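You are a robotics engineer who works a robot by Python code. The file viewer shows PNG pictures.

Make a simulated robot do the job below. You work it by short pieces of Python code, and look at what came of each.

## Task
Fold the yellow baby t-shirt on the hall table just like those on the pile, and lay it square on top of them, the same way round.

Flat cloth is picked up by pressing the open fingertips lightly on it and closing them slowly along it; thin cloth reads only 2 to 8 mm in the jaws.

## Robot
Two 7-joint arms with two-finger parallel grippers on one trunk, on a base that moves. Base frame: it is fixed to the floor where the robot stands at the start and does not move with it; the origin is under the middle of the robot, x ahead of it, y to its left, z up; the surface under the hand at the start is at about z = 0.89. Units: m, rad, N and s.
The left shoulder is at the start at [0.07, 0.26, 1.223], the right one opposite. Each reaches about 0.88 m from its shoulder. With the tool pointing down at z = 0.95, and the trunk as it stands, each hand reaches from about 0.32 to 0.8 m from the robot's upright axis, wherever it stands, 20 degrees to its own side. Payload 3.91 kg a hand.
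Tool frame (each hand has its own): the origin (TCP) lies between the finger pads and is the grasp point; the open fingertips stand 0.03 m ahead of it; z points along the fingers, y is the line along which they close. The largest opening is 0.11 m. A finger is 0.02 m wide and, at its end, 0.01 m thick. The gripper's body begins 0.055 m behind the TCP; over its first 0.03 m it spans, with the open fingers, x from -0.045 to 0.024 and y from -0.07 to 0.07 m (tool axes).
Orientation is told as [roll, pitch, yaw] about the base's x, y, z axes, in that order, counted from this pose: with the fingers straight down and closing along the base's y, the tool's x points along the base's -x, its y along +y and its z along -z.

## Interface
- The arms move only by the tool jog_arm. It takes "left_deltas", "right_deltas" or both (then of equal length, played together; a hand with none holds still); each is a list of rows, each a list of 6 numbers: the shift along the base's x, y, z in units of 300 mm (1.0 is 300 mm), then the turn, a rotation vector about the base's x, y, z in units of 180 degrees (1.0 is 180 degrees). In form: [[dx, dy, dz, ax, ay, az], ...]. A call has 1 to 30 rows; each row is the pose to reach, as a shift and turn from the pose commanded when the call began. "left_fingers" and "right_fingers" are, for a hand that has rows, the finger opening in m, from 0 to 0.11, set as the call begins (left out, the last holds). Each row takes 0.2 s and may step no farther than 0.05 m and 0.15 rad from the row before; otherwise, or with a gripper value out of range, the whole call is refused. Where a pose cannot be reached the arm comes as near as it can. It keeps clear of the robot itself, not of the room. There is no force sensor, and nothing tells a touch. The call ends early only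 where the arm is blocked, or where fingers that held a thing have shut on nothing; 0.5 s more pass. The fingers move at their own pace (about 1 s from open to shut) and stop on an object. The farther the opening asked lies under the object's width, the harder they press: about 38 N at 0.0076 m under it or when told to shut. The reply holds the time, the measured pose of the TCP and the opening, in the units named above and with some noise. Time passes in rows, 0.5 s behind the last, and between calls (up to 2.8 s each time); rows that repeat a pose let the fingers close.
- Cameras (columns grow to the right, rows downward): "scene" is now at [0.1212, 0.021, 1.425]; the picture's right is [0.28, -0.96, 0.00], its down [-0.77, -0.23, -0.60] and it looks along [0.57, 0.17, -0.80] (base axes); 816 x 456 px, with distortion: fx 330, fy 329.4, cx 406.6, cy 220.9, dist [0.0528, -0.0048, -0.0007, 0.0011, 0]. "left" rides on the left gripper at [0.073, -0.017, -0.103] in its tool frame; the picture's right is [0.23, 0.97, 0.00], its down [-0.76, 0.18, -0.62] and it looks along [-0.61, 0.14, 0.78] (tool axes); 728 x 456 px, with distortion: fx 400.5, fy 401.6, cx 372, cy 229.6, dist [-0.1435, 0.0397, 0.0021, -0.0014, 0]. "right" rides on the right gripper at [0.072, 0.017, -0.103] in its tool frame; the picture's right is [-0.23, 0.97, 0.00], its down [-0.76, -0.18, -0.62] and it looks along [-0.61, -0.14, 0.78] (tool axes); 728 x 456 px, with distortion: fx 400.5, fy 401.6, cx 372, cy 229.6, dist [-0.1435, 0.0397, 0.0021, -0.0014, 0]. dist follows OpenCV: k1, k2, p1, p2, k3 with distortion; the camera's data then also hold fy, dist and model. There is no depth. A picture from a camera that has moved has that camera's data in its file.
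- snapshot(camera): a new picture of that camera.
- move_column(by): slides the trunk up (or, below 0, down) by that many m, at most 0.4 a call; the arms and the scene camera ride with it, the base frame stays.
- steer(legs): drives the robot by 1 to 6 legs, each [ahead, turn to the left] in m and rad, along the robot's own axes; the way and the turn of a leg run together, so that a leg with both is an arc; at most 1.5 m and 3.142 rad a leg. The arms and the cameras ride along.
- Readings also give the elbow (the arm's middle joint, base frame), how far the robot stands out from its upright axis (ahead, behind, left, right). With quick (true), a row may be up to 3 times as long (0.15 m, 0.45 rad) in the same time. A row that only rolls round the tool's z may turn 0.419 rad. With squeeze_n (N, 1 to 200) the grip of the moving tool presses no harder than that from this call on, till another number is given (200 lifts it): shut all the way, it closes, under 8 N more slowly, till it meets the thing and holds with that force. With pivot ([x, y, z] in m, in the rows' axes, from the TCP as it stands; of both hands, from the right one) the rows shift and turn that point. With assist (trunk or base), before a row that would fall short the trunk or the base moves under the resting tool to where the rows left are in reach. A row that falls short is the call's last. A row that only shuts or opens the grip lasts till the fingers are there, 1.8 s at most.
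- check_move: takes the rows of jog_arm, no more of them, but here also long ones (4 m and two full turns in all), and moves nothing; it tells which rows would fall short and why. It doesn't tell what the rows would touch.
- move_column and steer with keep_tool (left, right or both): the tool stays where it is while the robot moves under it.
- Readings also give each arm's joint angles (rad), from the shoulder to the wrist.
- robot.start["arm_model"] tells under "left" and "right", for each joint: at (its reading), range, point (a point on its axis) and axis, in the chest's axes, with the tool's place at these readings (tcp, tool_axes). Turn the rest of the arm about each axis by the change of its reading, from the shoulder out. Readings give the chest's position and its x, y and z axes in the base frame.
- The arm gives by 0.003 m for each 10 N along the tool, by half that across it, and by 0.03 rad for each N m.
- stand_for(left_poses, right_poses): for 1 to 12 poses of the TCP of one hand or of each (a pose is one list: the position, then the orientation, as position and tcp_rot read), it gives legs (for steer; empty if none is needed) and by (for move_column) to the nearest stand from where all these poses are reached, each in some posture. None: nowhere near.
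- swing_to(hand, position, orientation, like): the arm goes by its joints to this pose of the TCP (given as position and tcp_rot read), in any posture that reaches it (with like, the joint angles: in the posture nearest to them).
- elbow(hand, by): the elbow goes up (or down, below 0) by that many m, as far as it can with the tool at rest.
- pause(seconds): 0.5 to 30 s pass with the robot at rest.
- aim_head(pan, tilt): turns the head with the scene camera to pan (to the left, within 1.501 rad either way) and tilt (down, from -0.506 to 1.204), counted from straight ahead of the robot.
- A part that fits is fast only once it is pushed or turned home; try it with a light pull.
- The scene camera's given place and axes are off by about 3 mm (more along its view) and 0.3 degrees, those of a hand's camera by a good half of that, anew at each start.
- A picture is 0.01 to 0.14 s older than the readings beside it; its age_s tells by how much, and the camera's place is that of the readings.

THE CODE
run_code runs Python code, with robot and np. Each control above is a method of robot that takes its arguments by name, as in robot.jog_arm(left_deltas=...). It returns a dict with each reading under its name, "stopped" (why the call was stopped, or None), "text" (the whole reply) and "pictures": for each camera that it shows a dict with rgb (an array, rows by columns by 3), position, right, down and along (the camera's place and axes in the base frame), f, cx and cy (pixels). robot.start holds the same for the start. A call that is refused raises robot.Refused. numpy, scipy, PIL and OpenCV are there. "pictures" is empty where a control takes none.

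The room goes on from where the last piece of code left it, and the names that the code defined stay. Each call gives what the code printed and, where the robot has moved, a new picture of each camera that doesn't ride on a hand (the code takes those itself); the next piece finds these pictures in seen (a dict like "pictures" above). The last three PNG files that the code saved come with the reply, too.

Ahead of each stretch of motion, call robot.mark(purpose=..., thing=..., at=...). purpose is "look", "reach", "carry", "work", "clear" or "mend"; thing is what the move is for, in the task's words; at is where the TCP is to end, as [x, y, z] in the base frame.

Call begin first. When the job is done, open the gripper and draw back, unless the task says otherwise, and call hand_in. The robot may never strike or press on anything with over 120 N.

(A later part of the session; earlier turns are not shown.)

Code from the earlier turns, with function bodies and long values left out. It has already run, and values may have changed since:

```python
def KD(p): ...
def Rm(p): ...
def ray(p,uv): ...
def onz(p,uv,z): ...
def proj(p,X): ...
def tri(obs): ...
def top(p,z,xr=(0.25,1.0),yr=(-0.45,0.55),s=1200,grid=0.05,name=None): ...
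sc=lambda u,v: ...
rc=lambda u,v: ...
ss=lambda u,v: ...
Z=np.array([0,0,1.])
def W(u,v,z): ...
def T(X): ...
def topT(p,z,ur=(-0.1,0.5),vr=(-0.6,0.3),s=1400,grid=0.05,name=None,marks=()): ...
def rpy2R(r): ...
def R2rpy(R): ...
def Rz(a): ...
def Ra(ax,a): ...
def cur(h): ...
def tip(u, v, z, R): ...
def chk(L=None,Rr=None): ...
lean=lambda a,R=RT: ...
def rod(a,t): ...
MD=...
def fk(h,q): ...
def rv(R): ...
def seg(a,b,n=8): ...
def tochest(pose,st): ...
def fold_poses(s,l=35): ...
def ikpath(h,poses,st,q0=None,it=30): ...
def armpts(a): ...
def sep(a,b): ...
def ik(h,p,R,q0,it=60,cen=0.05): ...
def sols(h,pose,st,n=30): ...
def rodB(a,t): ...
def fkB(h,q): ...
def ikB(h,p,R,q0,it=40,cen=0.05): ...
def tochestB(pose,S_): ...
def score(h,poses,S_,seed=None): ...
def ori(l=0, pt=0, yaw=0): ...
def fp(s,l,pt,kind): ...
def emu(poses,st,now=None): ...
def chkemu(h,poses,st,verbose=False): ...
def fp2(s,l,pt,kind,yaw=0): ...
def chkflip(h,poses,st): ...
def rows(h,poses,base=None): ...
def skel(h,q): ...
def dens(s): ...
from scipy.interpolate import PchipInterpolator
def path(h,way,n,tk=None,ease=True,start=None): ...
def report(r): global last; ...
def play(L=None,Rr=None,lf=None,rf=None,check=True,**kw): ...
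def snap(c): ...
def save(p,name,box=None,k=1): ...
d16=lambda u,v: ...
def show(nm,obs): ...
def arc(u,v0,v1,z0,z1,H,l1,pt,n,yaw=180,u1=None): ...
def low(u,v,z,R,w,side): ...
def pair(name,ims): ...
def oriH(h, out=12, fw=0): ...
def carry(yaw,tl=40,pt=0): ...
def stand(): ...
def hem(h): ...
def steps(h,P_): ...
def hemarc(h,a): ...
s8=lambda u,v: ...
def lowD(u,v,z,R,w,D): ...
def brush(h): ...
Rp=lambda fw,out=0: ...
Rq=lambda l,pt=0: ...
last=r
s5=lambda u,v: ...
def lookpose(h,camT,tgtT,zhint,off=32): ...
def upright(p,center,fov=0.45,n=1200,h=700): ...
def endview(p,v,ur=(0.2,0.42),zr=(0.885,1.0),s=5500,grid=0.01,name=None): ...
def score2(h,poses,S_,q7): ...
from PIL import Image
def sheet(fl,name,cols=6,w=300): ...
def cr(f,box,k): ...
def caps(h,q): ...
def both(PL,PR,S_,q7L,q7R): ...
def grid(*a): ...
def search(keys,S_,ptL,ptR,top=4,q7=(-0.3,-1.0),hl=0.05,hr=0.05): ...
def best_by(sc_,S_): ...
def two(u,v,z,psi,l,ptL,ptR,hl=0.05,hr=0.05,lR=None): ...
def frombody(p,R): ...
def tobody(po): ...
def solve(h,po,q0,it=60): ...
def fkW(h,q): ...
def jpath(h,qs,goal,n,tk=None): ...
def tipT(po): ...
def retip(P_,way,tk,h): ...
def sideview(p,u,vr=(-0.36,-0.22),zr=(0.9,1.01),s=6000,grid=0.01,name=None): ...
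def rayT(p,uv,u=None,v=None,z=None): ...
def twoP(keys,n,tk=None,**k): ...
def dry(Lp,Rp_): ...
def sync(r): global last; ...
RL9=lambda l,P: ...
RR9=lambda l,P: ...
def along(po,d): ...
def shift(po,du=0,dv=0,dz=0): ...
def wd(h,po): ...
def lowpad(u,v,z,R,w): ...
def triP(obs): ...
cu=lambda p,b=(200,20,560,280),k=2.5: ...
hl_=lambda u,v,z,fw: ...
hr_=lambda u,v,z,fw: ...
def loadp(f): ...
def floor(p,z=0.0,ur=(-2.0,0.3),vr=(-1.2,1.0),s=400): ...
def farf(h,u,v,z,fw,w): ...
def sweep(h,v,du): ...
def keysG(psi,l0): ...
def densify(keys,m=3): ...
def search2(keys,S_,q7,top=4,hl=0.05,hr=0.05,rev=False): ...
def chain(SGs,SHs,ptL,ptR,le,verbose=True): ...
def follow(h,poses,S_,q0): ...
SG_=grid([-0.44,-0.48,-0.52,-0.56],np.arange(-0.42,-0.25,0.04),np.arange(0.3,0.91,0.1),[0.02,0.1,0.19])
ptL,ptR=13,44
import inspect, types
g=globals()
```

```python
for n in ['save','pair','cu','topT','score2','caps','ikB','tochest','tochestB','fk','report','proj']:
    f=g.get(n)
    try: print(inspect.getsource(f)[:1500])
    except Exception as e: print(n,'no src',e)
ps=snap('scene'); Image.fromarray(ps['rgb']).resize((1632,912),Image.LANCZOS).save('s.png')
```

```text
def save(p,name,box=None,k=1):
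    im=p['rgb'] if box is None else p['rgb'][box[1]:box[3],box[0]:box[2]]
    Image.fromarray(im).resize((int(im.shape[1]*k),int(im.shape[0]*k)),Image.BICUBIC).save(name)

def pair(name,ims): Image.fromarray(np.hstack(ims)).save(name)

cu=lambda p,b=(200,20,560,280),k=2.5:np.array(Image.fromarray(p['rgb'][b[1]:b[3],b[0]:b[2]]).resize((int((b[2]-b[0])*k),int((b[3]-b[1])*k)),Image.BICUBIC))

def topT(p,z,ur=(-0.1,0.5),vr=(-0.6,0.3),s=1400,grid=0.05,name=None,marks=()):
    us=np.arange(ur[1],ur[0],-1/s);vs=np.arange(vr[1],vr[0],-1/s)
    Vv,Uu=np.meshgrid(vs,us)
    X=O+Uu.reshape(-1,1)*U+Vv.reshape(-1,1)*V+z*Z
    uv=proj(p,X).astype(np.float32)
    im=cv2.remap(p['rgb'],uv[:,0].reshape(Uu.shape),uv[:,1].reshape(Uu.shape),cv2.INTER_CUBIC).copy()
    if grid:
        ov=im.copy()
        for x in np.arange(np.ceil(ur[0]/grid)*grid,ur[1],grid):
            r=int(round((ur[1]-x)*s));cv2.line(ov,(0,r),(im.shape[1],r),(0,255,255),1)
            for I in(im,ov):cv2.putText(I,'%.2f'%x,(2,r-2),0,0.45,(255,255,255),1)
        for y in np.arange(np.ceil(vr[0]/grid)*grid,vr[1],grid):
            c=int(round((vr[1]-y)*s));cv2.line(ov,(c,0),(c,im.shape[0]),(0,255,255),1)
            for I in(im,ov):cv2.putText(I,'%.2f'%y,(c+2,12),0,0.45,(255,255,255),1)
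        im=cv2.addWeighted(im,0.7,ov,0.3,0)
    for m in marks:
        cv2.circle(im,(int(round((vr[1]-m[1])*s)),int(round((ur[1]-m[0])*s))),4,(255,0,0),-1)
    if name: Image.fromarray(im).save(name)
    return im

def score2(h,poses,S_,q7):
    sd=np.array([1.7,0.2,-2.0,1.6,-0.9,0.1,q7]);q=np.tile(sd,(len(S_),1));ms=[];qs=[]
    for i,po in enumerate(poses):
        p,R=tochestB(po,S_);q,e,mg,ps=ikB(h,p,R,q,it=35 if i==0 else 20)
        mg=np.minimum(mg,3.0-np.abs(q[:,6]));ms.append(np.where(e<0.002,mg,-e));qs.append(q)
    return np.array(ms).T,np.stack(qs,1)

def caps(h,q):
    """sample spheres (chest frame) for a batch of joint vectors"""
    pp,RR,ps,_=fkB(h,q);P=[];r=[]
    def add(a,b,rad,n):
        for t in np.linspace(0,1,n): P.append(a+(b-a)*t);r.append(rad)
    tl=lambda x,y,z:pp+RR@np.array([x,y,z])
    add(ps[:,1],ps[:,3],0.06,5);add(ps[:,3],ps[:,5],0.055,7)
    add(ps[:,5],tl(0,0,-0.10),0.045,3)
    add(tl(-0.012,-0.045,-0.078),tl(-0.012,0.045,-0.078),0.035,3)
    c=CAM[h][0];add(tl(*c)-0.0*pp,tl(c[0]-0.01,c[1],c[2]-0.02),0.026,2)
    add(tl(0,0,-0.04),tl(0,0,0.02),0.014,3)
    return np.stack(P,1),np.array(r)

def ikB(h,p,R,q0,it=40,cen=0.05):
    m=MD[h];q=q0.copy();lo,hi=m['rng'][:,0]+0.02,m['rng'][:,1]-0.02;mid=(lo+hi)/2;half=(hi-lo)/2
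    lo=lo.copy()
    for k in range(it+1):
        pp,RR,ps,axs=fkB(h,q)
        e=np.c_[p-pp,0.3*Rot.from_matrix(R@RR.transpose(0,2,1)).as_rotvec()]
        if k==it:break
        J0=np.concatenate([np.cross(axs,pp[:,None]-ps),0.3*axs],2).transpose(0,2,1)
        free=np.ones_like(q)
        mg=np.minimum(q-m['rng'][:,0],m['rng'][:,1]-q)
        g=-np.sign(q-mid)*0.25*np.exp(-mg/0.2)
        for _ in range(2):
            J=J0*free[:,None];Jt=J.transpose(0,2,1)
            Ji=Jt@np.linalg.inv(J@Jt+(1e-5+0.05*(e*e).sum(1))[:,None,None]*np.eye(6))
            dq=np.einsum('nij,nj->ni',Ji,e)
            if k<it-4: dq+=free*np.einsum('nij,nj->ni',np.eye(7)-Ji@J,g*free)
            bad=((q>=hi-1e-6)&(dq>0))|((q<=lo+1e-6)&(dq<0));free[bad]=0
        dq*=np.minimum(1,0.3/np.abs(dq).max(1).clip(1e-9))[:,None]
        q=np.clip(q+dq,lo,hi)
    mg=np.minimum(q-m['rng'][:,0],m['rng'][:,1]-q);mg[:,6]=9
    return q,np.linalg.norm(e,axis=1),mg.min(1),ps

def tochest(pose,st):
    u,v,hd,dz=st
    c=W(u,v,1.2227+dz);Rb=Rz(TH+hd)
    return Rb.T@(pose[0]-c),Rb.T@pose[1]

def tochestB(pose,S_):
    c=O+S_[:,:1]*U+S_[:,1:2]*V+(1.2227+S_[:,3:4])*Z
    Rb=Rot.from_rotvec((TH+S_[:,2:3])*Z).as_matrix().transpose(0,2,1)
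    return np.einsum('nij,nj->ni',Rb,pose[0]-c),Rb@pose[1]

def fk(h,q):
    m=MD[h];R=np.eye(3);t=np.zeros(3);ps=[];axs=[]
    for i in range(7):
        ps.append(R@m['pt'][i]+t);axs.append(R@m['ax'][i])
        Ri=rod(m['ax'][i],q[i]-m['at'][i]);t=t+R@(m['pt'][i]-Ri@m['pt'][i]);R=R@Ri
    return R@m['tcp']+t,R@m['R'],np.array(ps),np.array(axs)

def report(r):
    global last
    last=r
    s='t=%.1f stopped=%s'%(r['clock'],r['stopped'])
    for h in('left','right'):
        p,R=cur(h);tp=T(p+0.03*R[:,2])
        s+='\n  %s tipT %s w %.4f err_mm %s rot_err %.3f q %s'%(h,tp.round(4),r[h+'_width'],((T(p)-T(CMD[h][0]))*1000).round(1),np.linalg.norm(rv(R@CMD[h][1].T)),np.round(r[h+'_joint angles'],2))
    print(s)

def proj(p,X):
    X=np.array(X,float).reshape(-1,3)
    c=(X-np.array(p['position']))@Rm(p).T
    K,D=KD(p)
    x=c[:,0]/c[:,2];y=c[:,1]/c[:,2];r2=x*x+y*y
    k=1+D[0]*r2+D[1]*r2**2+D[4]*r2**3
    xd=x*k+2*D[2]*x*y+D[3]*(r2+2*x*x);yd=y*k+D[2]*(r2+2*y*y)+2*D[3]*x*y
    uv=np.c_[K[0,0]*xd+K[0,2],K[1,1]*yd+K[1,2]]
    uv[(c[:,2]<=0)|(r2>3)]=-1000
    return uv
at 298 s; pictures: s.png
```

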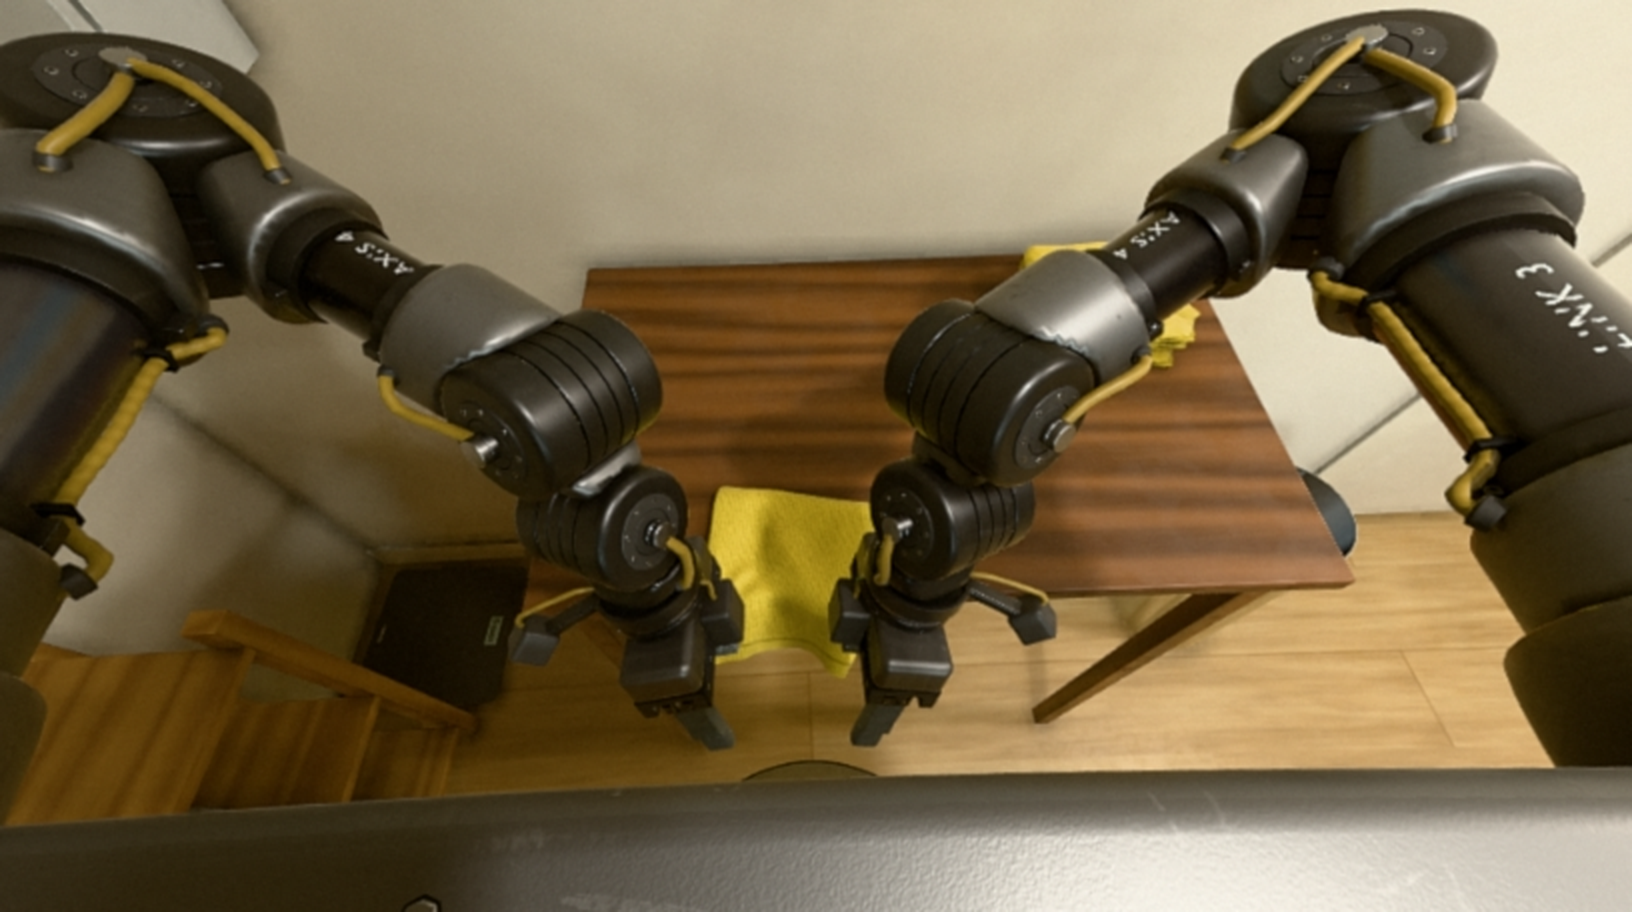

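```python
print({k:v for k,v in last.items() if k not in('pictures','text')})
def chain2(SGs,SHs,l0,ptL=13,ptR=44,le=20,sL=[0.7,0.8,-1.5,1.9,0.5,-0.6,-0.7],sR=[1.2,-0.2,-2.1,1.6,-0.5,-1.7,1.2]):
    KG=[(-0.115,-0.03,0.885,81,l0,ptL,ptR),(-0.03,-0.012,0.88,81,l0,ptL,ptR),(-0.05,-0.012,0.90,81,l0,ptL,ptR),(-0.01,-0.018,0.98,81,-50,ptL,ptR),(0.025,-0.03,1.05,78,-28,ptL+1,ptR+1),(0.02,-0.06,1.12,68,-10,ptL+2,ptR+2)]
    KH=[(0.27,-0.385,1.12,4,-4,ptL+3,ptR+3),(0.304,-0.385,1.045,0,4,ptL+4,ptR+4),(0.304,-0.415,1.0,-1,le*0.6,ptL+4,ptR+4),(0.304,-0.438,0.972,-2,le,ptL+4,ptR+4),(0.304,-0.485,0.968,-2,le-5,ptL+4,ptR+4)]
    for j,(h,sd) in enumerate((('left',sL),('right',sR))):
        PG=[two(*k)[j] for k in densify(KG,2)];PH=[two(*k)[j] for k in KH]
        m,q=follow(h,PG,np.array([SGs],float),sd)
        m2,q2=follow(h,PH,np.array([SHs],float),q[0,-1])
        print(h,'G',m[0].round(2),'H',m2[0].round(2));print('   ',q[0,0].round(2),q[0,2].round(2),q[0,-1].round(2),q2[0,0].round(2),q2[0,-2].round(2))
SH=(-0.305,-0.385,-0.38,0.195)
for SGs,l0 in (((-0.56,-0.42,0.5,0.02),-72),((-0.52,-0.42,0.6,0.1),-72),((-0.54,-0.42,0.55,0.08),-72),((-0.54,-0.42,0.55,0.08),-78)):
    print(SGs,l0);chain2(SGs,SH,l0)
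print(MD['left']['rng'])
```

```text
{'stopped': None, 'clock': 296.7, 'left_position': [0.2279, 0.1639, 0.9669], 'left_tcp_rot': [-0.283, -0.215, -1.278], 'left_width': 0.0665, 'left_joint angles': [1.508, 0.239, -1.922, 2.417, -1.021, -0.202, 2.119], 'left_elbow': [0.367, 0.45, 1.269], 'right_position': [0.2512, 0.0471, 0.9672], 'right_tcp_rot': [0.286, -0.215, 1.738], 'right_width': 0.0656, 'right_joint angles': [1.508, 0.168, -1.908, 2.37, -1.023, -0.173, 2.114], 'right_elbow': [0.499, -0.152, 1.269], "left joints allow a turn about the tool's z of": [5.061, -0.873], "right joints allow a turn about the tool's z of": [0.873, -5.061], 'trunk travel left (down, up)': [-0.813, 0.127], 'robot x, y, heading': [0.0015, 0.04, 0.215], 'stands out': [0.52, 0.28, 0.4, 0.38], 'chest position': [0.001, 0.043, 1.3025], 'chest axes': [[0.9778, 0.2097, -0.0001], [-0.2097, 0.9778, 0.0], [0.0001, 0.0, 1.0]], 'head pan, tilt': [-0.031, 1.002]}
(-0.56, -0.42, 0.5, 0.02) -72
left G [0.62 0.82 0.91 0.86 0.79 0.74 0.64 0.33 0.26 0.25 0.24] H [0.38 0.37 0.3  0.21 0.24]
    [ 0.72  0.79 -1.47  1.89  0.46 -0.59 -0.73] [ 0.83  0.63 -1.42  1.61  0.28 -0.5  -0.58] [ 2.01 -0.16 -2.21  0.76 -1.21  0.54  0.1 ] [ 1.88  0.47 -2.14  1.83 -1.08 -0.13  0.21] [ 1.46 -0.05 -2.23  0.92 -1.26 -0.06 -0.21]
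right G [0.24 0.23 0.23 0.24 0.26 0.4  0.56 0.4  0.21 0.26 0.32] H [-0.    0.16  0.3   0.4   0.48]
    [ 1.24 -0.16 -2.11  1.61 -0.58 -1.71  1.29] [ 1.38 -0.17 -2.3   1.45 -0.43 -1.44  1.36] [ 1.76  0.28 -1.52  1.75 -1.14 -0.46  2.2 ] [ 1.43 -0.37 -1.69  1.56 -1.45 -0.95  2.98] [ 1.07 -0.   -1.87  1.47 -0.18 -0.92  2.13]
(-0.52, -0.42, 0.6, 0.1) -72
left G [0.83 0.96 0.9  0.93 0.97 0.87 0.88 0.45 0.26 0.23 0.24] H [0.38 0.37 0.3  0.21 0.24]
    [ 0.62  0.67 -1.52  1.69  0.51 -0.38 -0.78] [ 0.73  0.5  -1.46  1.4   0.36 -0.31 -0.66] [ 1.87 -0.13 -1.99  0.94 -1.22  0.23  0.15] [ 1.87  0.47 -2.13  1.83 -1.09 -0.13  0.21] [ 1.46 -0.05 -2.23  0.92 -1.26 -0.06 -0.21]
right G [0.2  0.2  0.18 0.21 0.23 0.35 0.56 0.61 0.32 0.27 0.32] H [-0.    0.16  0.3   0.4   0.48]
    [ 1.07 -0.2  -2.22  1.45 -0.64 -1.78  1.47] [ 1.21 -0.2  -2.39  1.32 -0.55 -1.53  1.56] [ 1.67  0.35 -1.64  1.96 -1.15 -0.68  2.41] [ 1.43 -0.37 -1.69  1.56 -1.45 -0.95  2.98] [ 1.07 -0.   -1.87  1.47 -0.18 -0.92  2.13]
(-0.54, -0.42, 0.55, 0.08) -72
left G [0.78 0.97 0.95 0.98 0.94 0.84 0.84 0.41 0.25 0.23 0.24] H [0.38 0.37 0.3  0.21 0.24]
    [ 0.64  0.71 -1.5   1.74  0.51 -0.44 -0.76] [ 0.75  0.54 -1.45  1.45  0.35 -0.37 -0.64] [ 1.9  -0.12 -2.04  0.87 -1.23  0.3   0.13] [ 1.87  0.47 -2.13  1.83 -1.09 -0.13  0.21] [ 1.46 -0.05 -2.23  0.92 -1.26 -0.06 -0.21]
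right G [0.19 0.18 0.16 0.19 0.22 0.34 0.55 0.63 0.36 0.28 0.32] H [-0.    0.16  0.3   0.4   0.48]
    [ 1.14 -0.21 -2.22  1.47 -0.62 -1.72  1.45] [ 1.27 -0.21 -2.41  1.33 -0.45 -1.47  1.48] [ 1.65  0.33 -1.55  1.86 -1.15 -0.62  2.27] [ 1.43 -0.37 -1.69  1.56 -1.45 -0.95  2.98] [ 1.07 -0.   -1.87  1.47 -0.18 -0.92  2.13]
(-0.54, -0.42, 0.55, 0.08) -78
left G [0.84 0.96 0.92 0.95 0.99 0.85 0.83 0.4  0.25 0.22 0.24] H [0.38 0.37 0.3  0.21 0.24]
    [ 0.59  0.68 -1.48  1.67  0.61 -0.31 -0.79] [ 0.7   0.52 -1.43  1.39  0.46 -0.24 -0.67] [ 1.9  -0.12 -2.04  0.87 -1.23  0.3   0.13] [ 1.87  0.47 -2.13  1.83 -1.09 -0.13  0.21] [ 1.46 -0.05 -2.23  0.92 -1.26 -0.06 -0.21]
right G [0.16 0.14 0.12 0.15 0.17 0.31 0.53 0.62 0.4  0.32 0.33] H [-0.    0.16  0.3   0.4   0.48]
    [ 1.12 -0.25 -2.26  1.41 -0.68 -1.78  1.46] [ 1.24 -0.26 -2.45  1.27 -0.52 -1.52  1.51] [ 1.66  0.33 -1.56  1.86 -1.14 -0.61  2.27] [ 1.43 -0.37 -1.69  1.56 -1.45 -0.95  2.98] [ 1.07 -0.   -1.87  1.47 -0.18 -0.92  2.13]
[[-1.15192  2.96706]
 [-0.40143  2.56563]
 [-2.56563  2.56563]
 [ 0.03491  2.51327]
 [-1.46608  1.46608]
 [-2.00713  2.00713]
 [-3.00197  3.00197]]
at 298 s; pictures: none, as the robot has not moved
```

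```python
SG=(-0.56,-0.42,0.5,0.08)
sL=[0.7,0.8,-1.5,1.9,0.5,-0.6,-0.7];sR=[1.2,-0.2,-2.1,1.6,-0.5,-1.7,1.2]
def KGf(l0=-72,ptL=13,ptR=44):
    return [(-0.135,-0.035,0.885,81,l0,ptL,ptR),(-0.035,-0.012,0.875,81,l0,ptL,ptR),(-0.05,-0.012,0.90,81,l0,ptL,ptR),(-0.01,-0.018,0.98,81,-50,ptL,ptR),(0.025,-0.03,1.05,78,-28,ptL+1,ptR+1),(0.02,-0.06,1.12,68,-10,ptL+2,ptR+2)]
now=stand()
PG=[two(*k) for k in densify(KGf(),2)]
GL=emu([p[0] for p in PG],SG,now);GR=emu([p[1] for p in PG],SG,now)
qLg,e,m=solve('left',GL[0],sL);print(qLg.round(2),e,m)
qRg,e,m=solve('right',GR[0],sR);print(qRg.round(2),e,m)
qL0=np.array(last['left_joint angles']);qR0=np.array(last['right_joint angles'])
def jclear(QL,QR,st):
    a,ra=caps('left',QL);b,rb=caps('right',QR)
    d=(np.linalg.norm(a[:,:,None]-b[:,None],axis=3)-ra[:,None]-rb[None]).reshape(len(QL),-1).min(1)
    ab=np.concatenate([a,b],1)@Rz(st[2]).T+np.array([st[0],st[1],1.2227+st[3]]);r=np.r_[ra,rb]
    lo=np.array([-0.034,-0.535,0.872]);hi=np.array([0.43,0.242,0.89])
    dt=(np.linalg.norm(np.maximum(0,np.maximum(lo-ab,ab-hi)),axis=2)-r).min(1)
    tl=ab[:,len(ra)-1];tr=ab[:,-1]
    return d,dt,tl,tr
def jsp(q0,qs,n,tk=None):
    Q=np.vstack([q0]+list(qs))
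    if tk is None:
        d=np.linalg.norm(np.diff(Q,axis=0),axis=1);tk=np.cumsum(d)/d.sum()
    t=np.linspace(0,1,n+1)[1:];t=t-0.5*np.sin(2*np.pi*t)/(2*np.pi)
    return PchipInterpolator(np.r_[0,tk],Q,axis=0)(t)
n=20
d,dt,tl,tr=jclear(jsp(qL0,[qLg],n),jsp(qR0,[qRg],n),SG)
print(d.round(3));print(dt.round(3));print(np.c_[tl,tr].round(2))
```

```text
[ 0.59  0.75 -1.46  1.78  0.55 -0.46 -0.8 ] 6.18131258719677e-16 0.7310040047921929
[ 1.15 -0.27 -2.25  1.44 -0.65 -1.69  1.49] 3.1346437390287426e-16 0.13626898658752457
[ 0.044  0.026  0.008 -0.011 -0.03  -0.042 -0.05  -0.061 -0.06  -0.069
 -0.058 -0.044 -0.043 -0.058 -0.029 -0.009  0.013  0.033  0.047  0.061]
[0.23  0.227 0.223 0.218 0.211 0.204 0.197 0.188 0.18  0.169 0.141 0.117
 0.097 0.082 0.074 0.071 0.072 0.077 0.083 0.09 ]
[[-0.38 -0.26  0.95 -0.33 -0.33  0.94]
 [-0.37 -0.27  0.95 -0.32 -0.32  0.94]
 [-0.36 -0.29  0.95 -0.32 -0.31  0.93]
 [-0.35 -0.3   0.96 -0.32 -0.29  0.92]
 [-0.33 -0.32  0.96 -0.31 -0.27  0.91]
 [-0.31 -0.33  0.97 -0.3  -0.25  0.9 ]
 [-0.29 -0.34  0.97 -0.29 -0.23  0.89]
 [-0.26 -0.34  0.98 -0.27 -0.2   0.88]
 [-0.23 -0.33  0.98 -0.26 -0.18  0.87]
 [-0.19 -0.31  0.98 -0.24 -0.16  0.86]
 [-0.16 -0.28  0.98 -0.23 -0.14  0.86]
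 [-0.14 -0.24  0.97 -0.21 -0.13  0.86]
 [-0.12 -0.2   0.96 -0.19 -0.12  0.86]
 [-0.11 -0.16  0.94 -0.18 -0.11  0.86]
 [-0.11 -0.12  0.93 -0.17 -0.1   0.86]
 [-0.11 -0.08  0.92 -0.17 -0.1   0.87]
 [-0.12 -0.05  0.91 -0.16 -0.09  0.87]
 [-0.12 -0.03  0.9  -0.16 -0.09  0.88]
 [-0.13 -0.01  0.89 -0.15 -0.09  0.88]
 [-0.14  0.02  0.89 -0.15 -0.09  0.89]]
at 298 s; pictures: none, as the robot has not moved
```

```python
def chk(Lp,Rp):
    t=robot.check_move(left_deltas=rows('left',Lp),right_deltas=rows('right',Rp))['text']
    return t.replace('with assist the robot looks for a place from which the rows are in reach','')[:500]
for SG in ((-0.56,-0.42,0.5,0.08),(-0.56,-0.42,0.5,0.02),(-0.56,-0.45,0.5,0.02),(-0.54,-0.45,0.55,0.05)):
  for l0 in(-72,-78):
    PG=[two(*k) for k in densify(KGf(l0),2)]
    GL=emu([p[0] for p in PG],SG,now);GR=emu([p[1] for p in PG],SG,now)
    AL=path('left',[GL[0]],14);AR=path('right',[GR[0]],14)
    print(SG,l0,steps('left',AL),steps('right',AR),chk(AL+GL[1:],AR+GR[1:]))
```

```text
(-0.56, -0.42, 0.5, 0.08) -72 (np.float64(0.039), np.float64(0.181)) (np.float64(0.034), np.float64(0.181)) right hand would fall short: row 9, 10, 11, 12, 13, 14, 15 (row 9: joint 2, 5 at its end (1 is at the shoulder); short by 0.028 m and 0.157 rad; another posture of the arm reaches the last pose; )
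(-0.56, -0.42, 0.5, 0.08) -78 (np.float64(0.039), np.float64(0.19)) (np.float64(0.034), np.float64(0.19)) right hand would fall short: row 8, 9, 10, 11, 12, 13, 14, 15, 16 (row 8: joint 2, 5 at its end (1 is at the shoulder); short by 0.015 m and 0.087 rad; another posture of the arm reaches the last pose; )
(-0.56, -0.42, 0.5, 0.02) -72 (np.float64(0.038), np.float64(0.181)) (np.float64(0.033), np.float64(0.181)) right hand would fall short: row 8, 9, 10, 11, 12, 13, 14, 15 (row 8: joint 2, 5 at its end (1 is at the shoulder); short by 0.003 m and 0.035 rad; another posture of the arm reaches the last pose; )
(-0.56, -0.42, 0.5, 0.02) -78 (np.float64(0.038), np.float64(0.19)) (np.float64(0.033), np.float64(0.19)) right hand would fall short: row 8, 9, 10, 11, 12, 13, 14, 15, 16, 17, 18 (row 8: joint 2, 5 at its end (1 is at the shoulder); short by 0.015 m and 0.105 rad; another posture of the arm reaches the last pose; )
(-0.56, -0.45, 0.5, 0.02) -72 (np.float64(0.04), np.float64(0.181)) (np.float64(0.036), np.float64(0.181)) right hand would fall short: row 9, 10, 11, 12, 13, 14, 15 (row 9: joint 2, 5 at its end (1 is at the shoulder); short by 0.03 m and 0.157 rad; another posture of the arm reaches the last pose; )
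(-0.56, -0.45, 0.5, 0.02) -78 (np.float64(0.04), np.float64(0.19)) (np.float64(0.036), np.float64(0.19)) right hand would fall short: row 8, 9, 10, 11, 12, 13, 14, 15 (row 8: joint 2, 5 at its end (1 is at the shoulder); short by 0.015 m and 0.087 rad; another posture of the arm reaches the last pose; )
(-0.54, -0.45, 0.55, 0.05) -72 (np.float64(0.039), np.float64(0.182)) (np.float64(0.034), np.float64(0.182)) right hand would fall short: row 8, 9, 10, 11, 12, 13, 14, 15 (row 8: joint 2, 5 at its end (1 is at the shoulder); short by 0.006 m and 0.052 rad; another posture of the arm reaches the last pose; )
(-0.54, -0.45, 0.55, 0.05) -78 (np.float64(0.039), np.float64(0.191)) (np.float64(0.034), np.float64(0.191)) right hand would fall short: row 8, 9, 10, 11, 12, 13, 14, 15, 16, 17, 18 (row 8: joint 2, 5 at its end (1 is at the shoulder); short by 0.021 m and 0.122 rad; another posture of the arm reaches the last pose; )
at 298 s; pictures: scene
```

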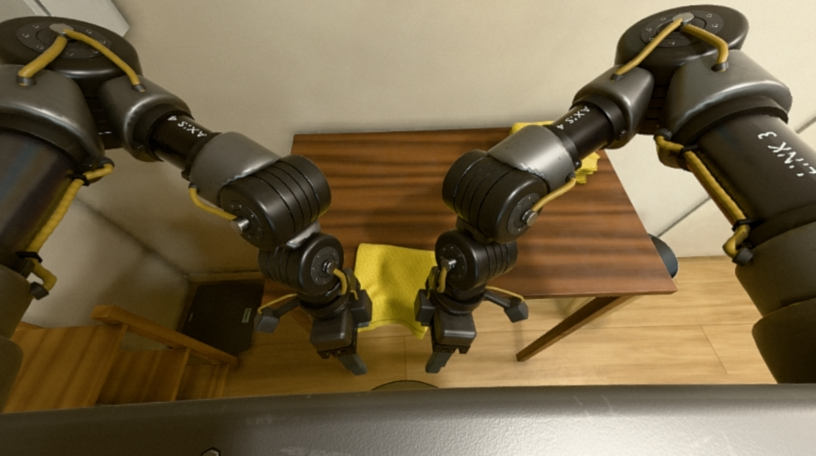

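```python
def approach(goalL,goalR,n=18,sR=sR):
    qRg,e,m=solve('right',goalR,sR)
    AR=jpath('right',[qRg],goalR,n);AL=path('left',[goalL],n)
    return AL,AR,qRg
def folq(h,P_,q0):
    q=np.array(q0);Q=[]
    for po in P_:
        q,e,m=solve(h,po,q,it=15);Q.append(q)
    return np.array(Q)
for SG in ((-0.56,-0.42,0.5,0.08),(-0.56,-0.42,0.5,0.02),(-0.56,-0.45,0.5,0.02),(-0.54,-0.45,0.55,0.05),(-0.58,-0.45,0.5,0.05)):
  for l0 in(-72,-78):
    PG=[two(*k) for k in densify(KGf(l0),2)]
    GL=emu([p[0] for p in PG],SG,now);GR=emu([p[1] for p in PG],SG,now)
    AL,AR,qRg=approach(GL[0],GR[0])
    d,dt,tl,tr=jclear(folq('left',AL,qL0),jsp(qR0,[qRg],18),SG)
    print(SG,l0,steps('left',AL),steps('right',AR),'cl %.3f tab %.3f'%(d.min(),dt.min()),chk(AL+GL[1:],AR+GR[1:]))
```

```text
(-0.56, -0.42, 0.5, 0.08) -72 (np.float64(0.03), np.float64(0.141)) (np.float64(0.03), np.float64(0.14)) cl 0.029 tab 0.090 every row is in reach
(-0.56, -0.42, 0.5, 0.08) -78 (np.float64(0.03), np.float64(0.149)) (np.float64(0.031), np.float64(0.147)) cl 0.034 tab 0.091 every row is in reach
(-0.56, -0.42, 0.5, 0.02) -72 (np.float64(0.03), np.float64(0.141)) (np.float64(0.03), np.float64(0.142)) cl 0.022 tab 0.090 every row is in reach
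(-0.56, -0.42, 0.5, 0.02) -78 (np.float64(0.03), np.float64(0.149)) (np.float64(0.03), np.float64(0.149)) cl 0.025 tab 0.091 every row is in reach
(-0.56, -0.45, 0.5, 0.02) -72 (np.float64(0.032), np.float64(0.141)) (np.float64(0.032), np.float64(0.143)) cl 0.022 tab 0.090 every row is in reach
(-0.56, -0.45, 0.5, 0.02) -78 (np.float64(0.032), np.float64(0.149)) (np.float64(0.032), np.float64(0.149)) cl 0.026 tab 0.091 every row is in reach
(-0.54, -0.45, 0.55, 0.05) -72 (np.float64(0.031), np.float64(0.142)) (np.float64(0.031), np.float64(0.143)) cl 0.019 tab 0.090 every row is in reach
(-0.54, -0.45, 0.55, 0.05) -78 (np.float64(0.031), np.float64(0.149)) (np.float64(0.031), np.float64(0.15)) cl 0.024 tab 0.091 every row is in reach
(-0.58, -0.45, 0.5, 0.05) -72 (np.float64(0.033), np.float64(0.141)) (np.float64(0.033), np.float64(0.143)) cl 0.024 tab 0.090 every row is in reach
(-0.58, -0.45, 0.5, 0.05) -78 (np.float64(0.033), np.float64(0.149)) (np.float64(0.033), np.float64(0.149)) cl 0.029 tab 0.091 every row is in reach
at 298 s; pictures: scene
```

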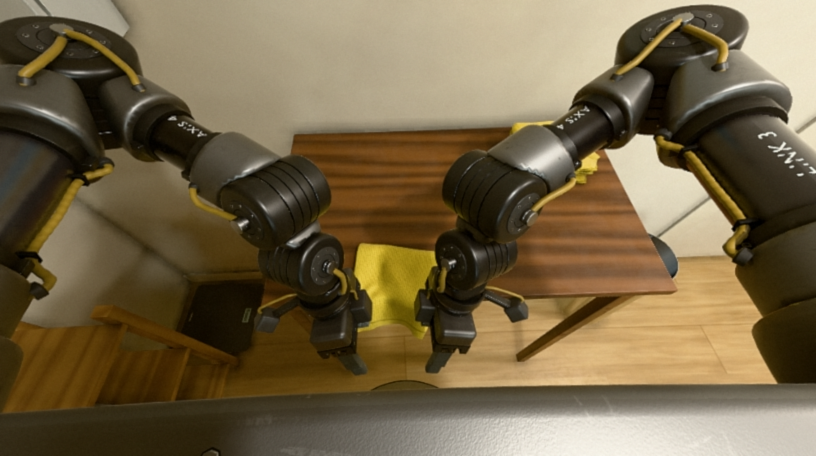

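```python
def simlegs(st,legs,m=12):
    u,v,h=st[:3];out=[]
    for s,a in legs:
        for k in range(m):
            u+=s/m*np.cos(h+a/m/2);v+=s/m*np.sin(h+a/m/2);h+=a/m;out.append((u,v,h))
    return np.array(out)
from scipy.optimize import least_squares
SG=(-0.56,-0.42,0.5,0.08);now=stand()
def legs2(x): return [[x[0],x[1]],[x[2],SG[2]-now[2]-x[1]]]
sol=least_squares(lambda x:np.r_[simlegs(now,legs2(x))[-1,:2]-SG[:2],0.01*(x[0]+0.03)],[-0.03,1.5,-0.45])
legs=legs2(sol.x);print(np.round(legs,3));tr_=simlegs(now,legs);print(tr_[::2].round(3))
# elbow sweep
for h in('left','right'):
    e=T(last[h+'_elbow'])[:2]-now[:2];e=Rz(-now[2])[:2,:2]@e
    E=np.array([t[:2]+Rz(t[2])[:2,:2]@e for t in tr_]);print(h,E.min(0).round(2),E.max(0).round(2))
print('cab',np.min(np.where(tr_[:,1]>-0.19,tr_[:,0]+0.875,np.hypot(tr_[:,0]+0.875,tr_[:,1]+0.19))))
```

```text
[[-0.03   1.779]
 [-0.459 -1.262]]
[[-0.363 -0.011  0.132]
 [-0.368 -0.013  0.428]
 [-0.372 -0.016  0.725]
 [-0.375 -0.019  1.021]
 [-0.377 -0.024  1.318]
 [-0.377 -0.029  1.614]
 [-0.372 -0.069  1.657]
 [-0.373 -0.146  1.447]
 [-0.391 -0.22   1.236]
 [-0.423 -0.289  1.026]
 [-0.47  -0.35   0.816]
 [-0.527 -0.4    0.605]]
left [-0.78  0.07] [0.04 0.53]
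right [-0.17 -0.47] [0.16 0.46]
cab 0.3900320499025106
at 298 s; pictures: none, as the robot has not moved
```

```python
d=np.array(SG[:2])-now[:2];hd=np.arctan2(-d[1],-d[0])
legs=[[0,float(hd-now[2])],[-float(np.linalg.norm(d)),0],[0,float(SG[2]-hd)]];print(np.round(legs,3))
robot.mark(purpose='reach',thing='folded yellow t-shirt (stand for the two-handed grip on its open end)',at=[float(x) for x in W(-0.08,-0.01,0.89)])
r=robot.steer(legs=legs);sync(r)
```

```text
[[ 0.     1.133]
 [-0.455  0.   ]
 [ 0.    -0.616]]
t=305.3 stopped=None
  left tipT [-0.3793 -0.257   0.9384] w 0.0665 err_mm [0. 0. 0.] rot_err 0.000 q [ 1.51  0.24 -1.92  2.42 -1.02 -0.2   2.12]
  right tipT [-0.3289 -0.3508  0.9384] w 0.0656 err_mm [0. 0. 0.] rot_err 0.000 q [ 1.51  0.17 -1.91  2.37 -1.02 -0.17  2.11]
stand [-0.557 -0.431  0.517  0.08 ]
at 305 s; pictures: scene
```

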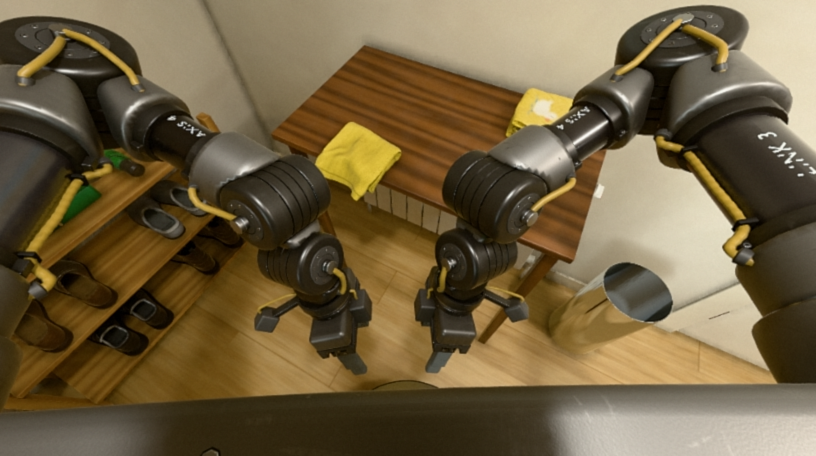

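```python
psG=snap('scene')
save(psG,'a.png',(290,100,430,220),8)
topT(psG,0.89,(-0.15,0.5),(-0.6,0.3),s=1300,name='b.png')
```

```text
at 305 s; pictures: a.png, b.png
```

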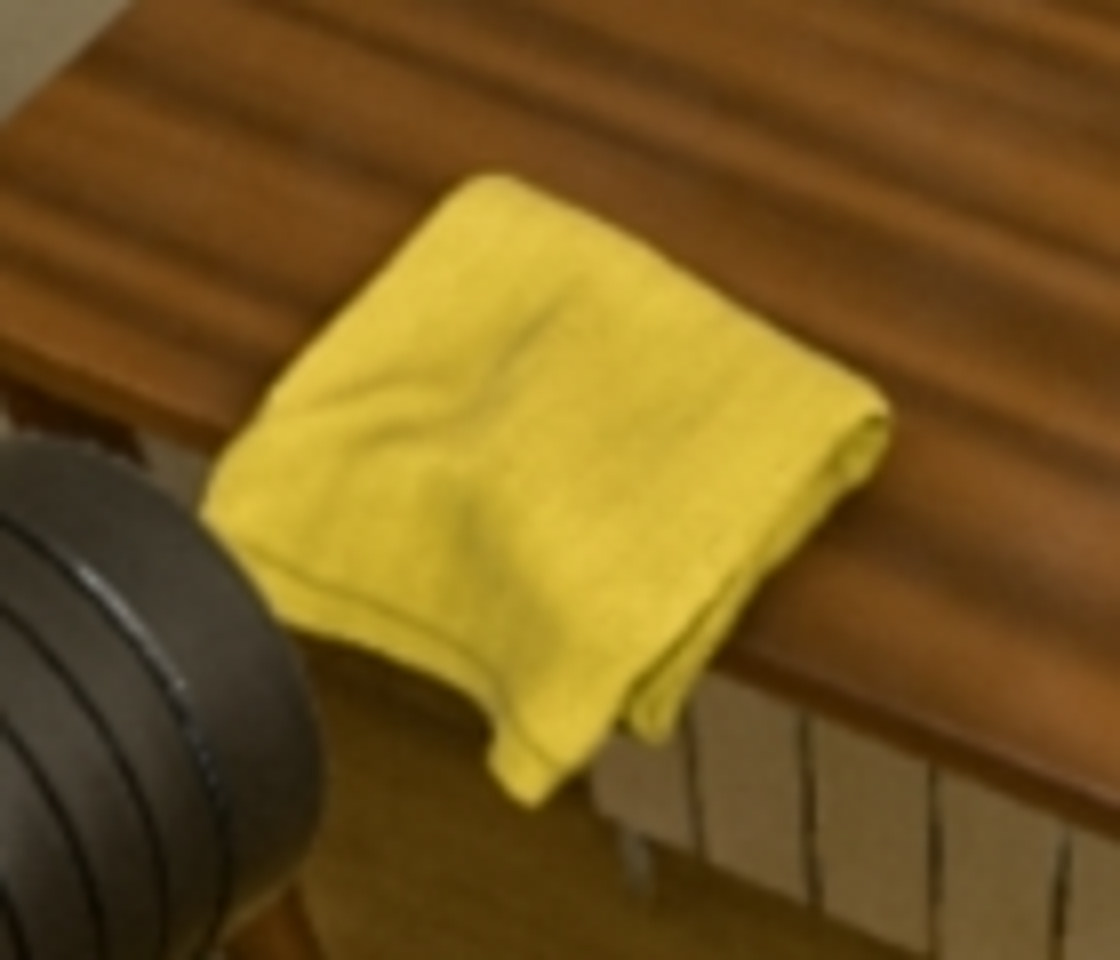

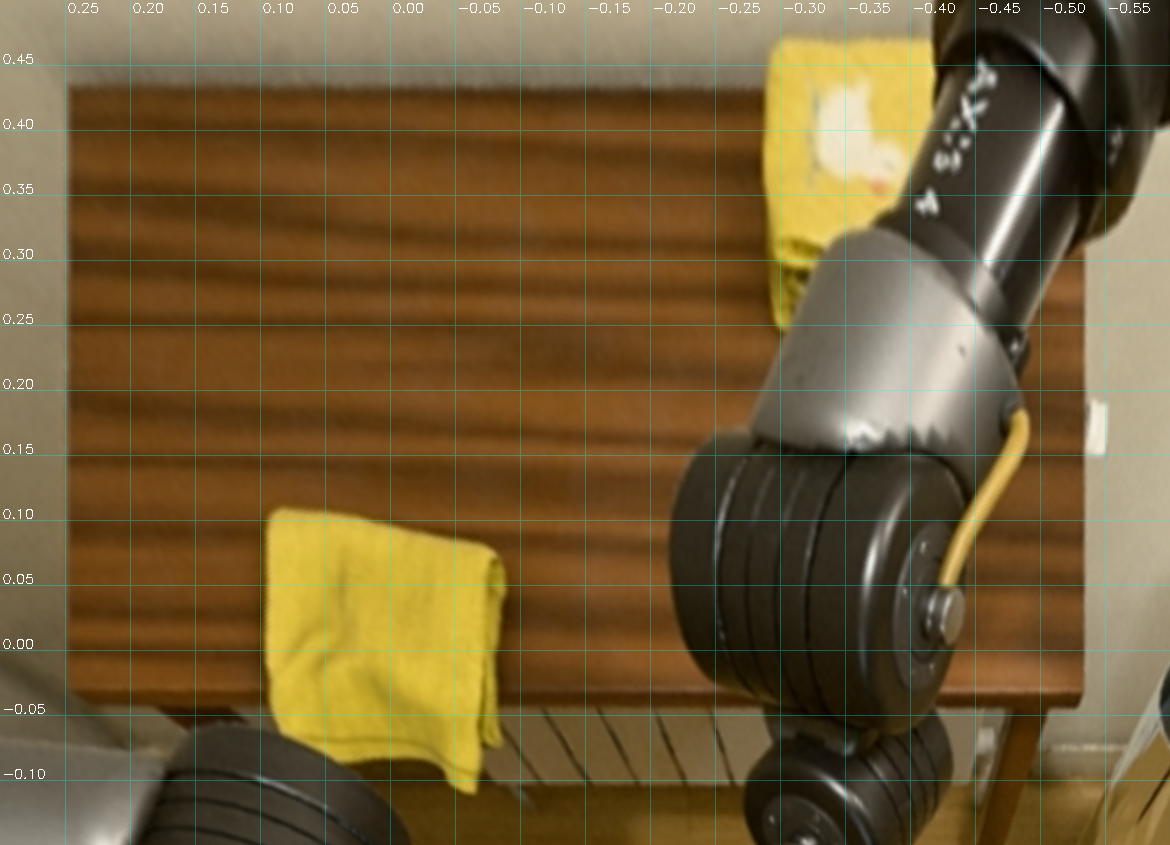

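```python
l0=-75
gL,gR=two(-0.135,-0.02,0.885,81,l0,13,44,0.06,0.06)
AL,AR,qRg=approach(gL,gR,19)
d,dt,tl,tr=jclear(folq('left',AL,last['left_joint angles']),jsp(np.array(last['right_joint angles']),[qRg],19),stand())
print(d.round(3),dt.min());print(np.c_[[tipT(p) for p in AL],[tipT(p) for p in AR]].round(3))
K=[(-0.04,0.005,0.875,81,l0,13,44),(-0.05,0.005,0.90,81,l0,13,44),(-0.01,0.0,0.98,81,-50,13,44),(0.025,-0.02,1.05,78,-28,14,45),(0.02,-0.06,1.12,68,-10,15,46)]
PG=[two(*k,0.045,0.045) for k in densify(K,2)]
print(steps('left',AL),steps('right',AR),chk(AL+[p[0] for p in PG],AR+[p[1] for p in PG]))
```

```text
[0.056 0.052 0.047 0.043 0.039 0.037 0.035 0.035 0.037 0.039 0.04  0.042
 0.047 0.054 0.062 0.068 0.073 0.077 0.081] 0.0885768545280307
[[-0.374 -0.25   0.937 -0.327 -0.338  0.932]
 [-0.367 -0.243  0.934 -0.324 -0.324  0.925]
 [-0.359 -0.233  0.932 -0.32  -0.307  0.917]
 [-0.349 -0.221  0.929 -0.314 -0.288  0.907]
 [-0.336 -0.206  0.925 -0.306 -0.266  0.896]
 [-0.32  -0.187  0.921 -0.296 -0.242  0.884]
 [-0.301 -0.166  0.916 -0.282 -0.216  0.872]
 [-0.281 -0.143  0.911 -0.266 -0.19   0.861]
 [-0.26  -0.118  0.907 -0.248 -0.166  0.852]
 [-0.238 -0.093  0.902 -0.229 -0.144  0.846]
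 [-0.217 -0.069  0.898 -0.21  -0.126  0.843]
 [-0.198 -0.046  0.895 -0.193 -0.111  0.845]
 [-0.18  -0.026  0.893 -0.179 -0.1    0.849]
 [-0.166 -0.008  0.89  -0.168 -0.092  0.854]
 [-0.154  0.006  0.889 -0.16  -0.087  0.861]
 [-0.144  0.017  0.887 -0.154 -0.084  0.868]
 [-0.137  0.026  0.886 -0.15  -0.082  0.874]
 [-0.131  0.033  0.886 -0.147 -0.08   0.88 ]
 [-0.126  0.039  0.885 -0.144 -0.079  0.885]]
(np.float64(0.031), np.float64(0.138)) (np.float64(0.03), np.float64(0.137)) every row is in reach
at 305 s; pictures: scene
```

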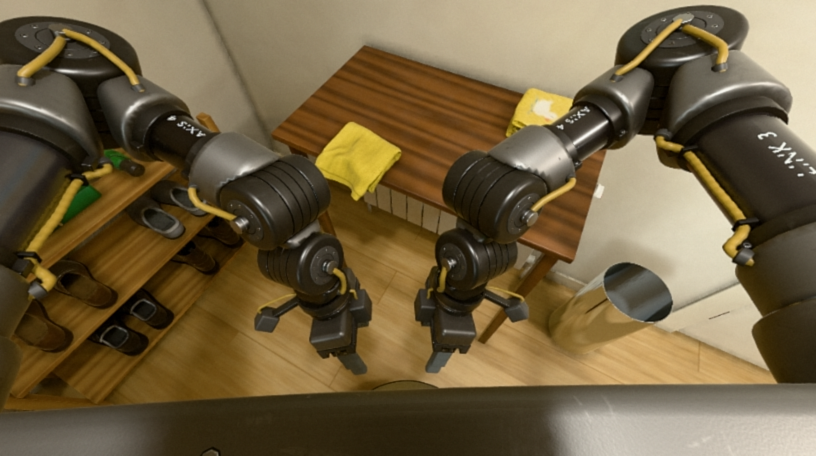

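```python
gL,gR=two(-0.138,-0.02,0.865,81,l0,13,44,0.06,0.06)
AL,AR,qRg=approach(gL,gR,19)
print(steps('left',AL),steps('right',AR),chk(AL+[p[0] for p in PG],AR+[p[1] for p in PG]))
robot.mark(purpose='reach',thing='open end of the folded yellow t-shirt',at=[float(x) for x in gL[0]])
r=play(AL,AR,lf=0.11,rf=0.11,squeeze_n=200)
pl1,pr1=snap('left'),snap('right')
save(pl1,'a.png',None,2);save(pr1,'b.png',None,2)
```

```text
(np.float64(0.031), np.float64(0.138)) (np.float64(0.031), np.float64(0.138)) every row is in reach
t=310.3 stopped=None
  left tipT [-0.1273  0.0386  0.8647] w 0.1095 err_mm [ 1.3 -0.5 -0.4] rot_err 0.006 q [ 0.77  0.74 -1.79  1.61  0.73 -0.34 -0.6 ]
  right tipT [-0.1463 -0.0798  0.8641] w 0.1100 err_mm [ 1.  -0.4 -0.9] rot_err 0.003 q [ 1.1  -0.34 -2.33  1.3  -0.64 -1.66  1.5 ]
at 310 s; pictures: scene, a.png, b.png
```

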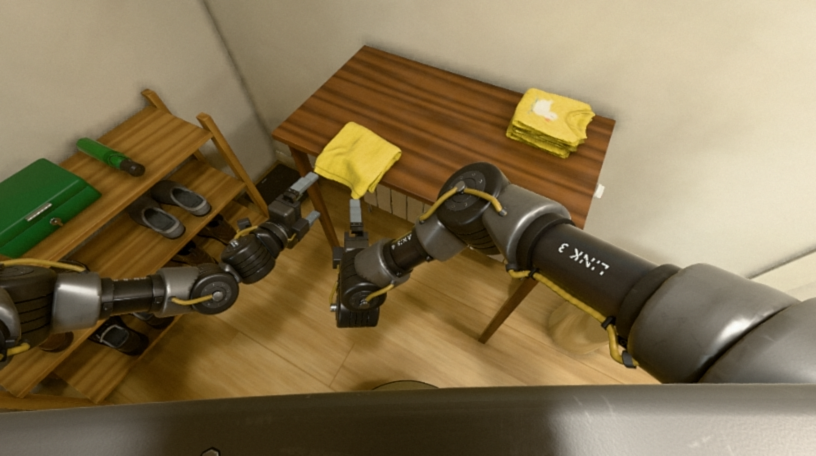

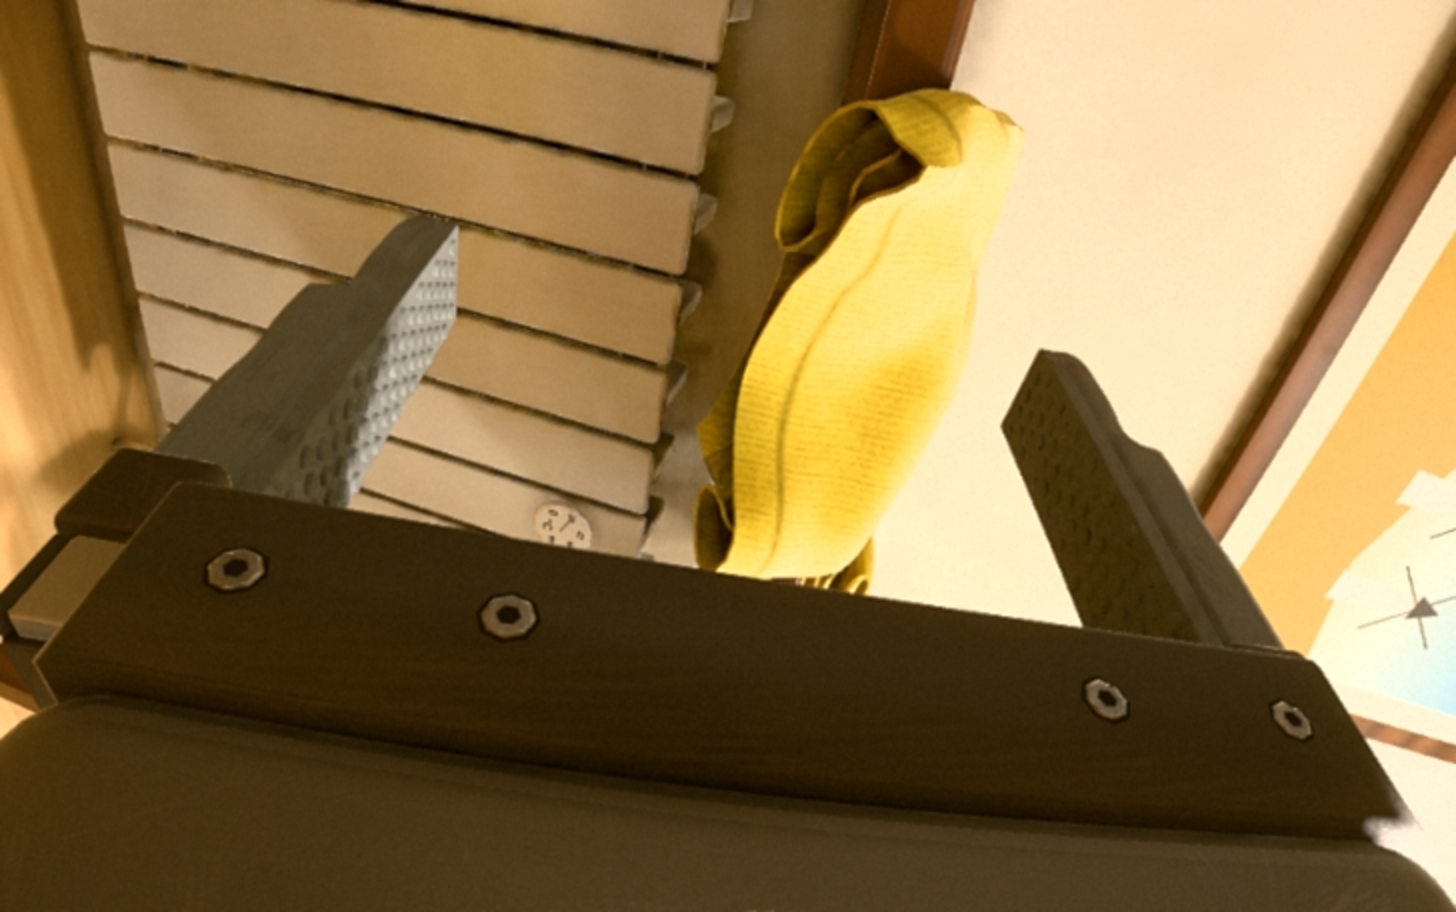

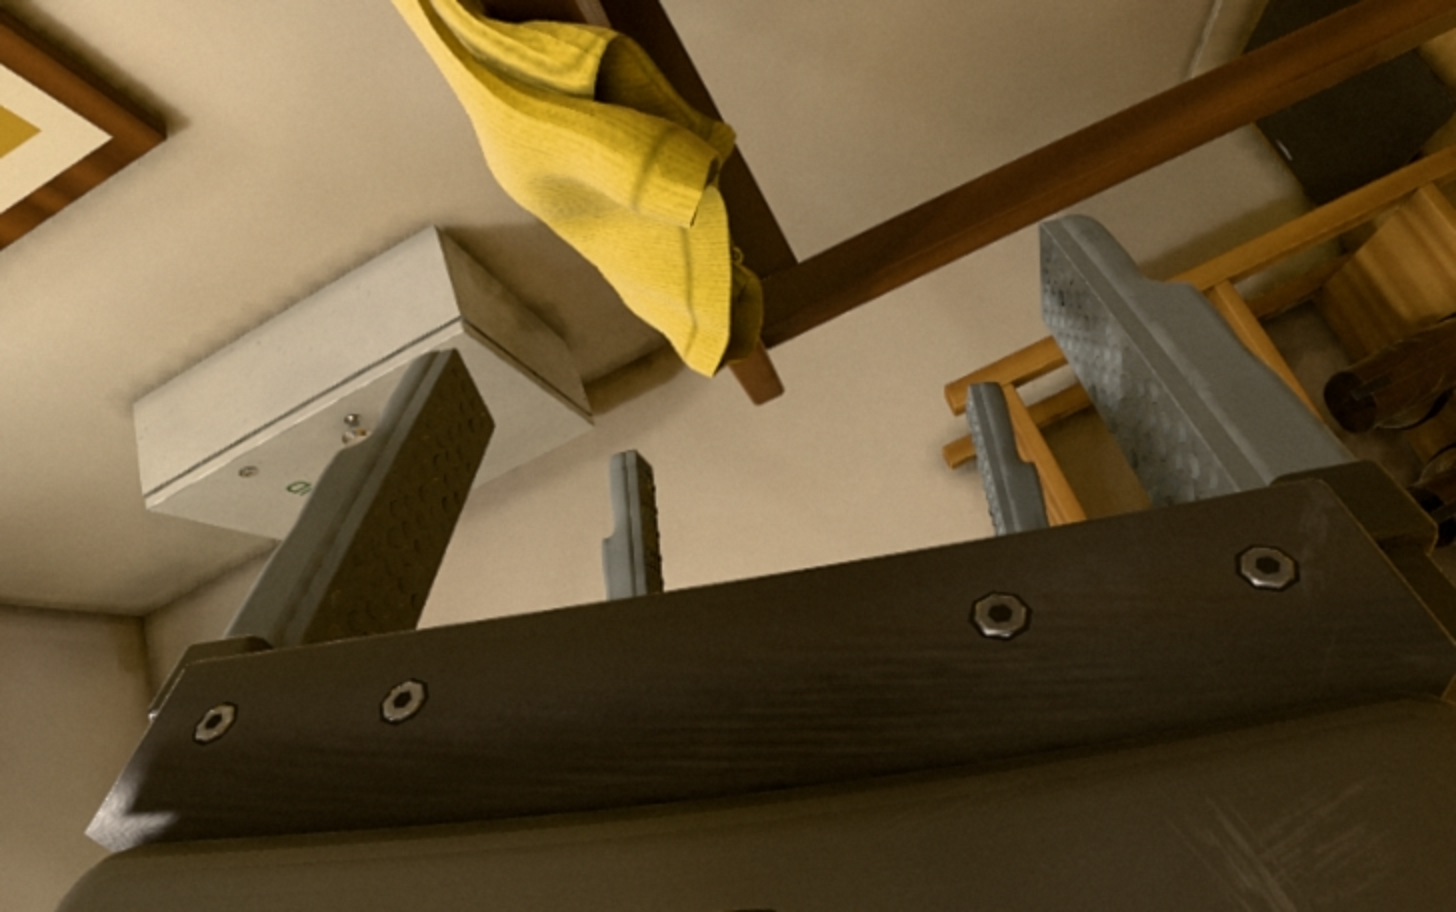

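```python
a=upright(pl1,(-0.06,0.02,0.875),0.45,1300,700);b=upright(pr1,(-0.06,-0.01,0.875),0.45,1300,700)
Image.fromarray(a).save('a.png');Image.fromarray(b).save('b.png')
print(T(pl1['position']),T(pr1['position']))
def upix(p,center,px,fov=0.45,n=1300,h=700):
    c=np.array(p['position']);d=W(*center)-c;d/=np.linalg.norm(d);rt=np.cross(d,Z);rt/=np.linalg.norm(rt);dn=np.cross(d,rt)
    k=2*fov/(n-1);return tuple(proj(p,c+d+(px[0]*k-fov)*rt+(px[1]-h/2)*k*dn)[0])
```

```text
[-0.26328342  0.10193023  0.8849    ] [-0.21703884 -0.21543575  0.8604    ]
at 310 s; pictures: a.png, b.png
```

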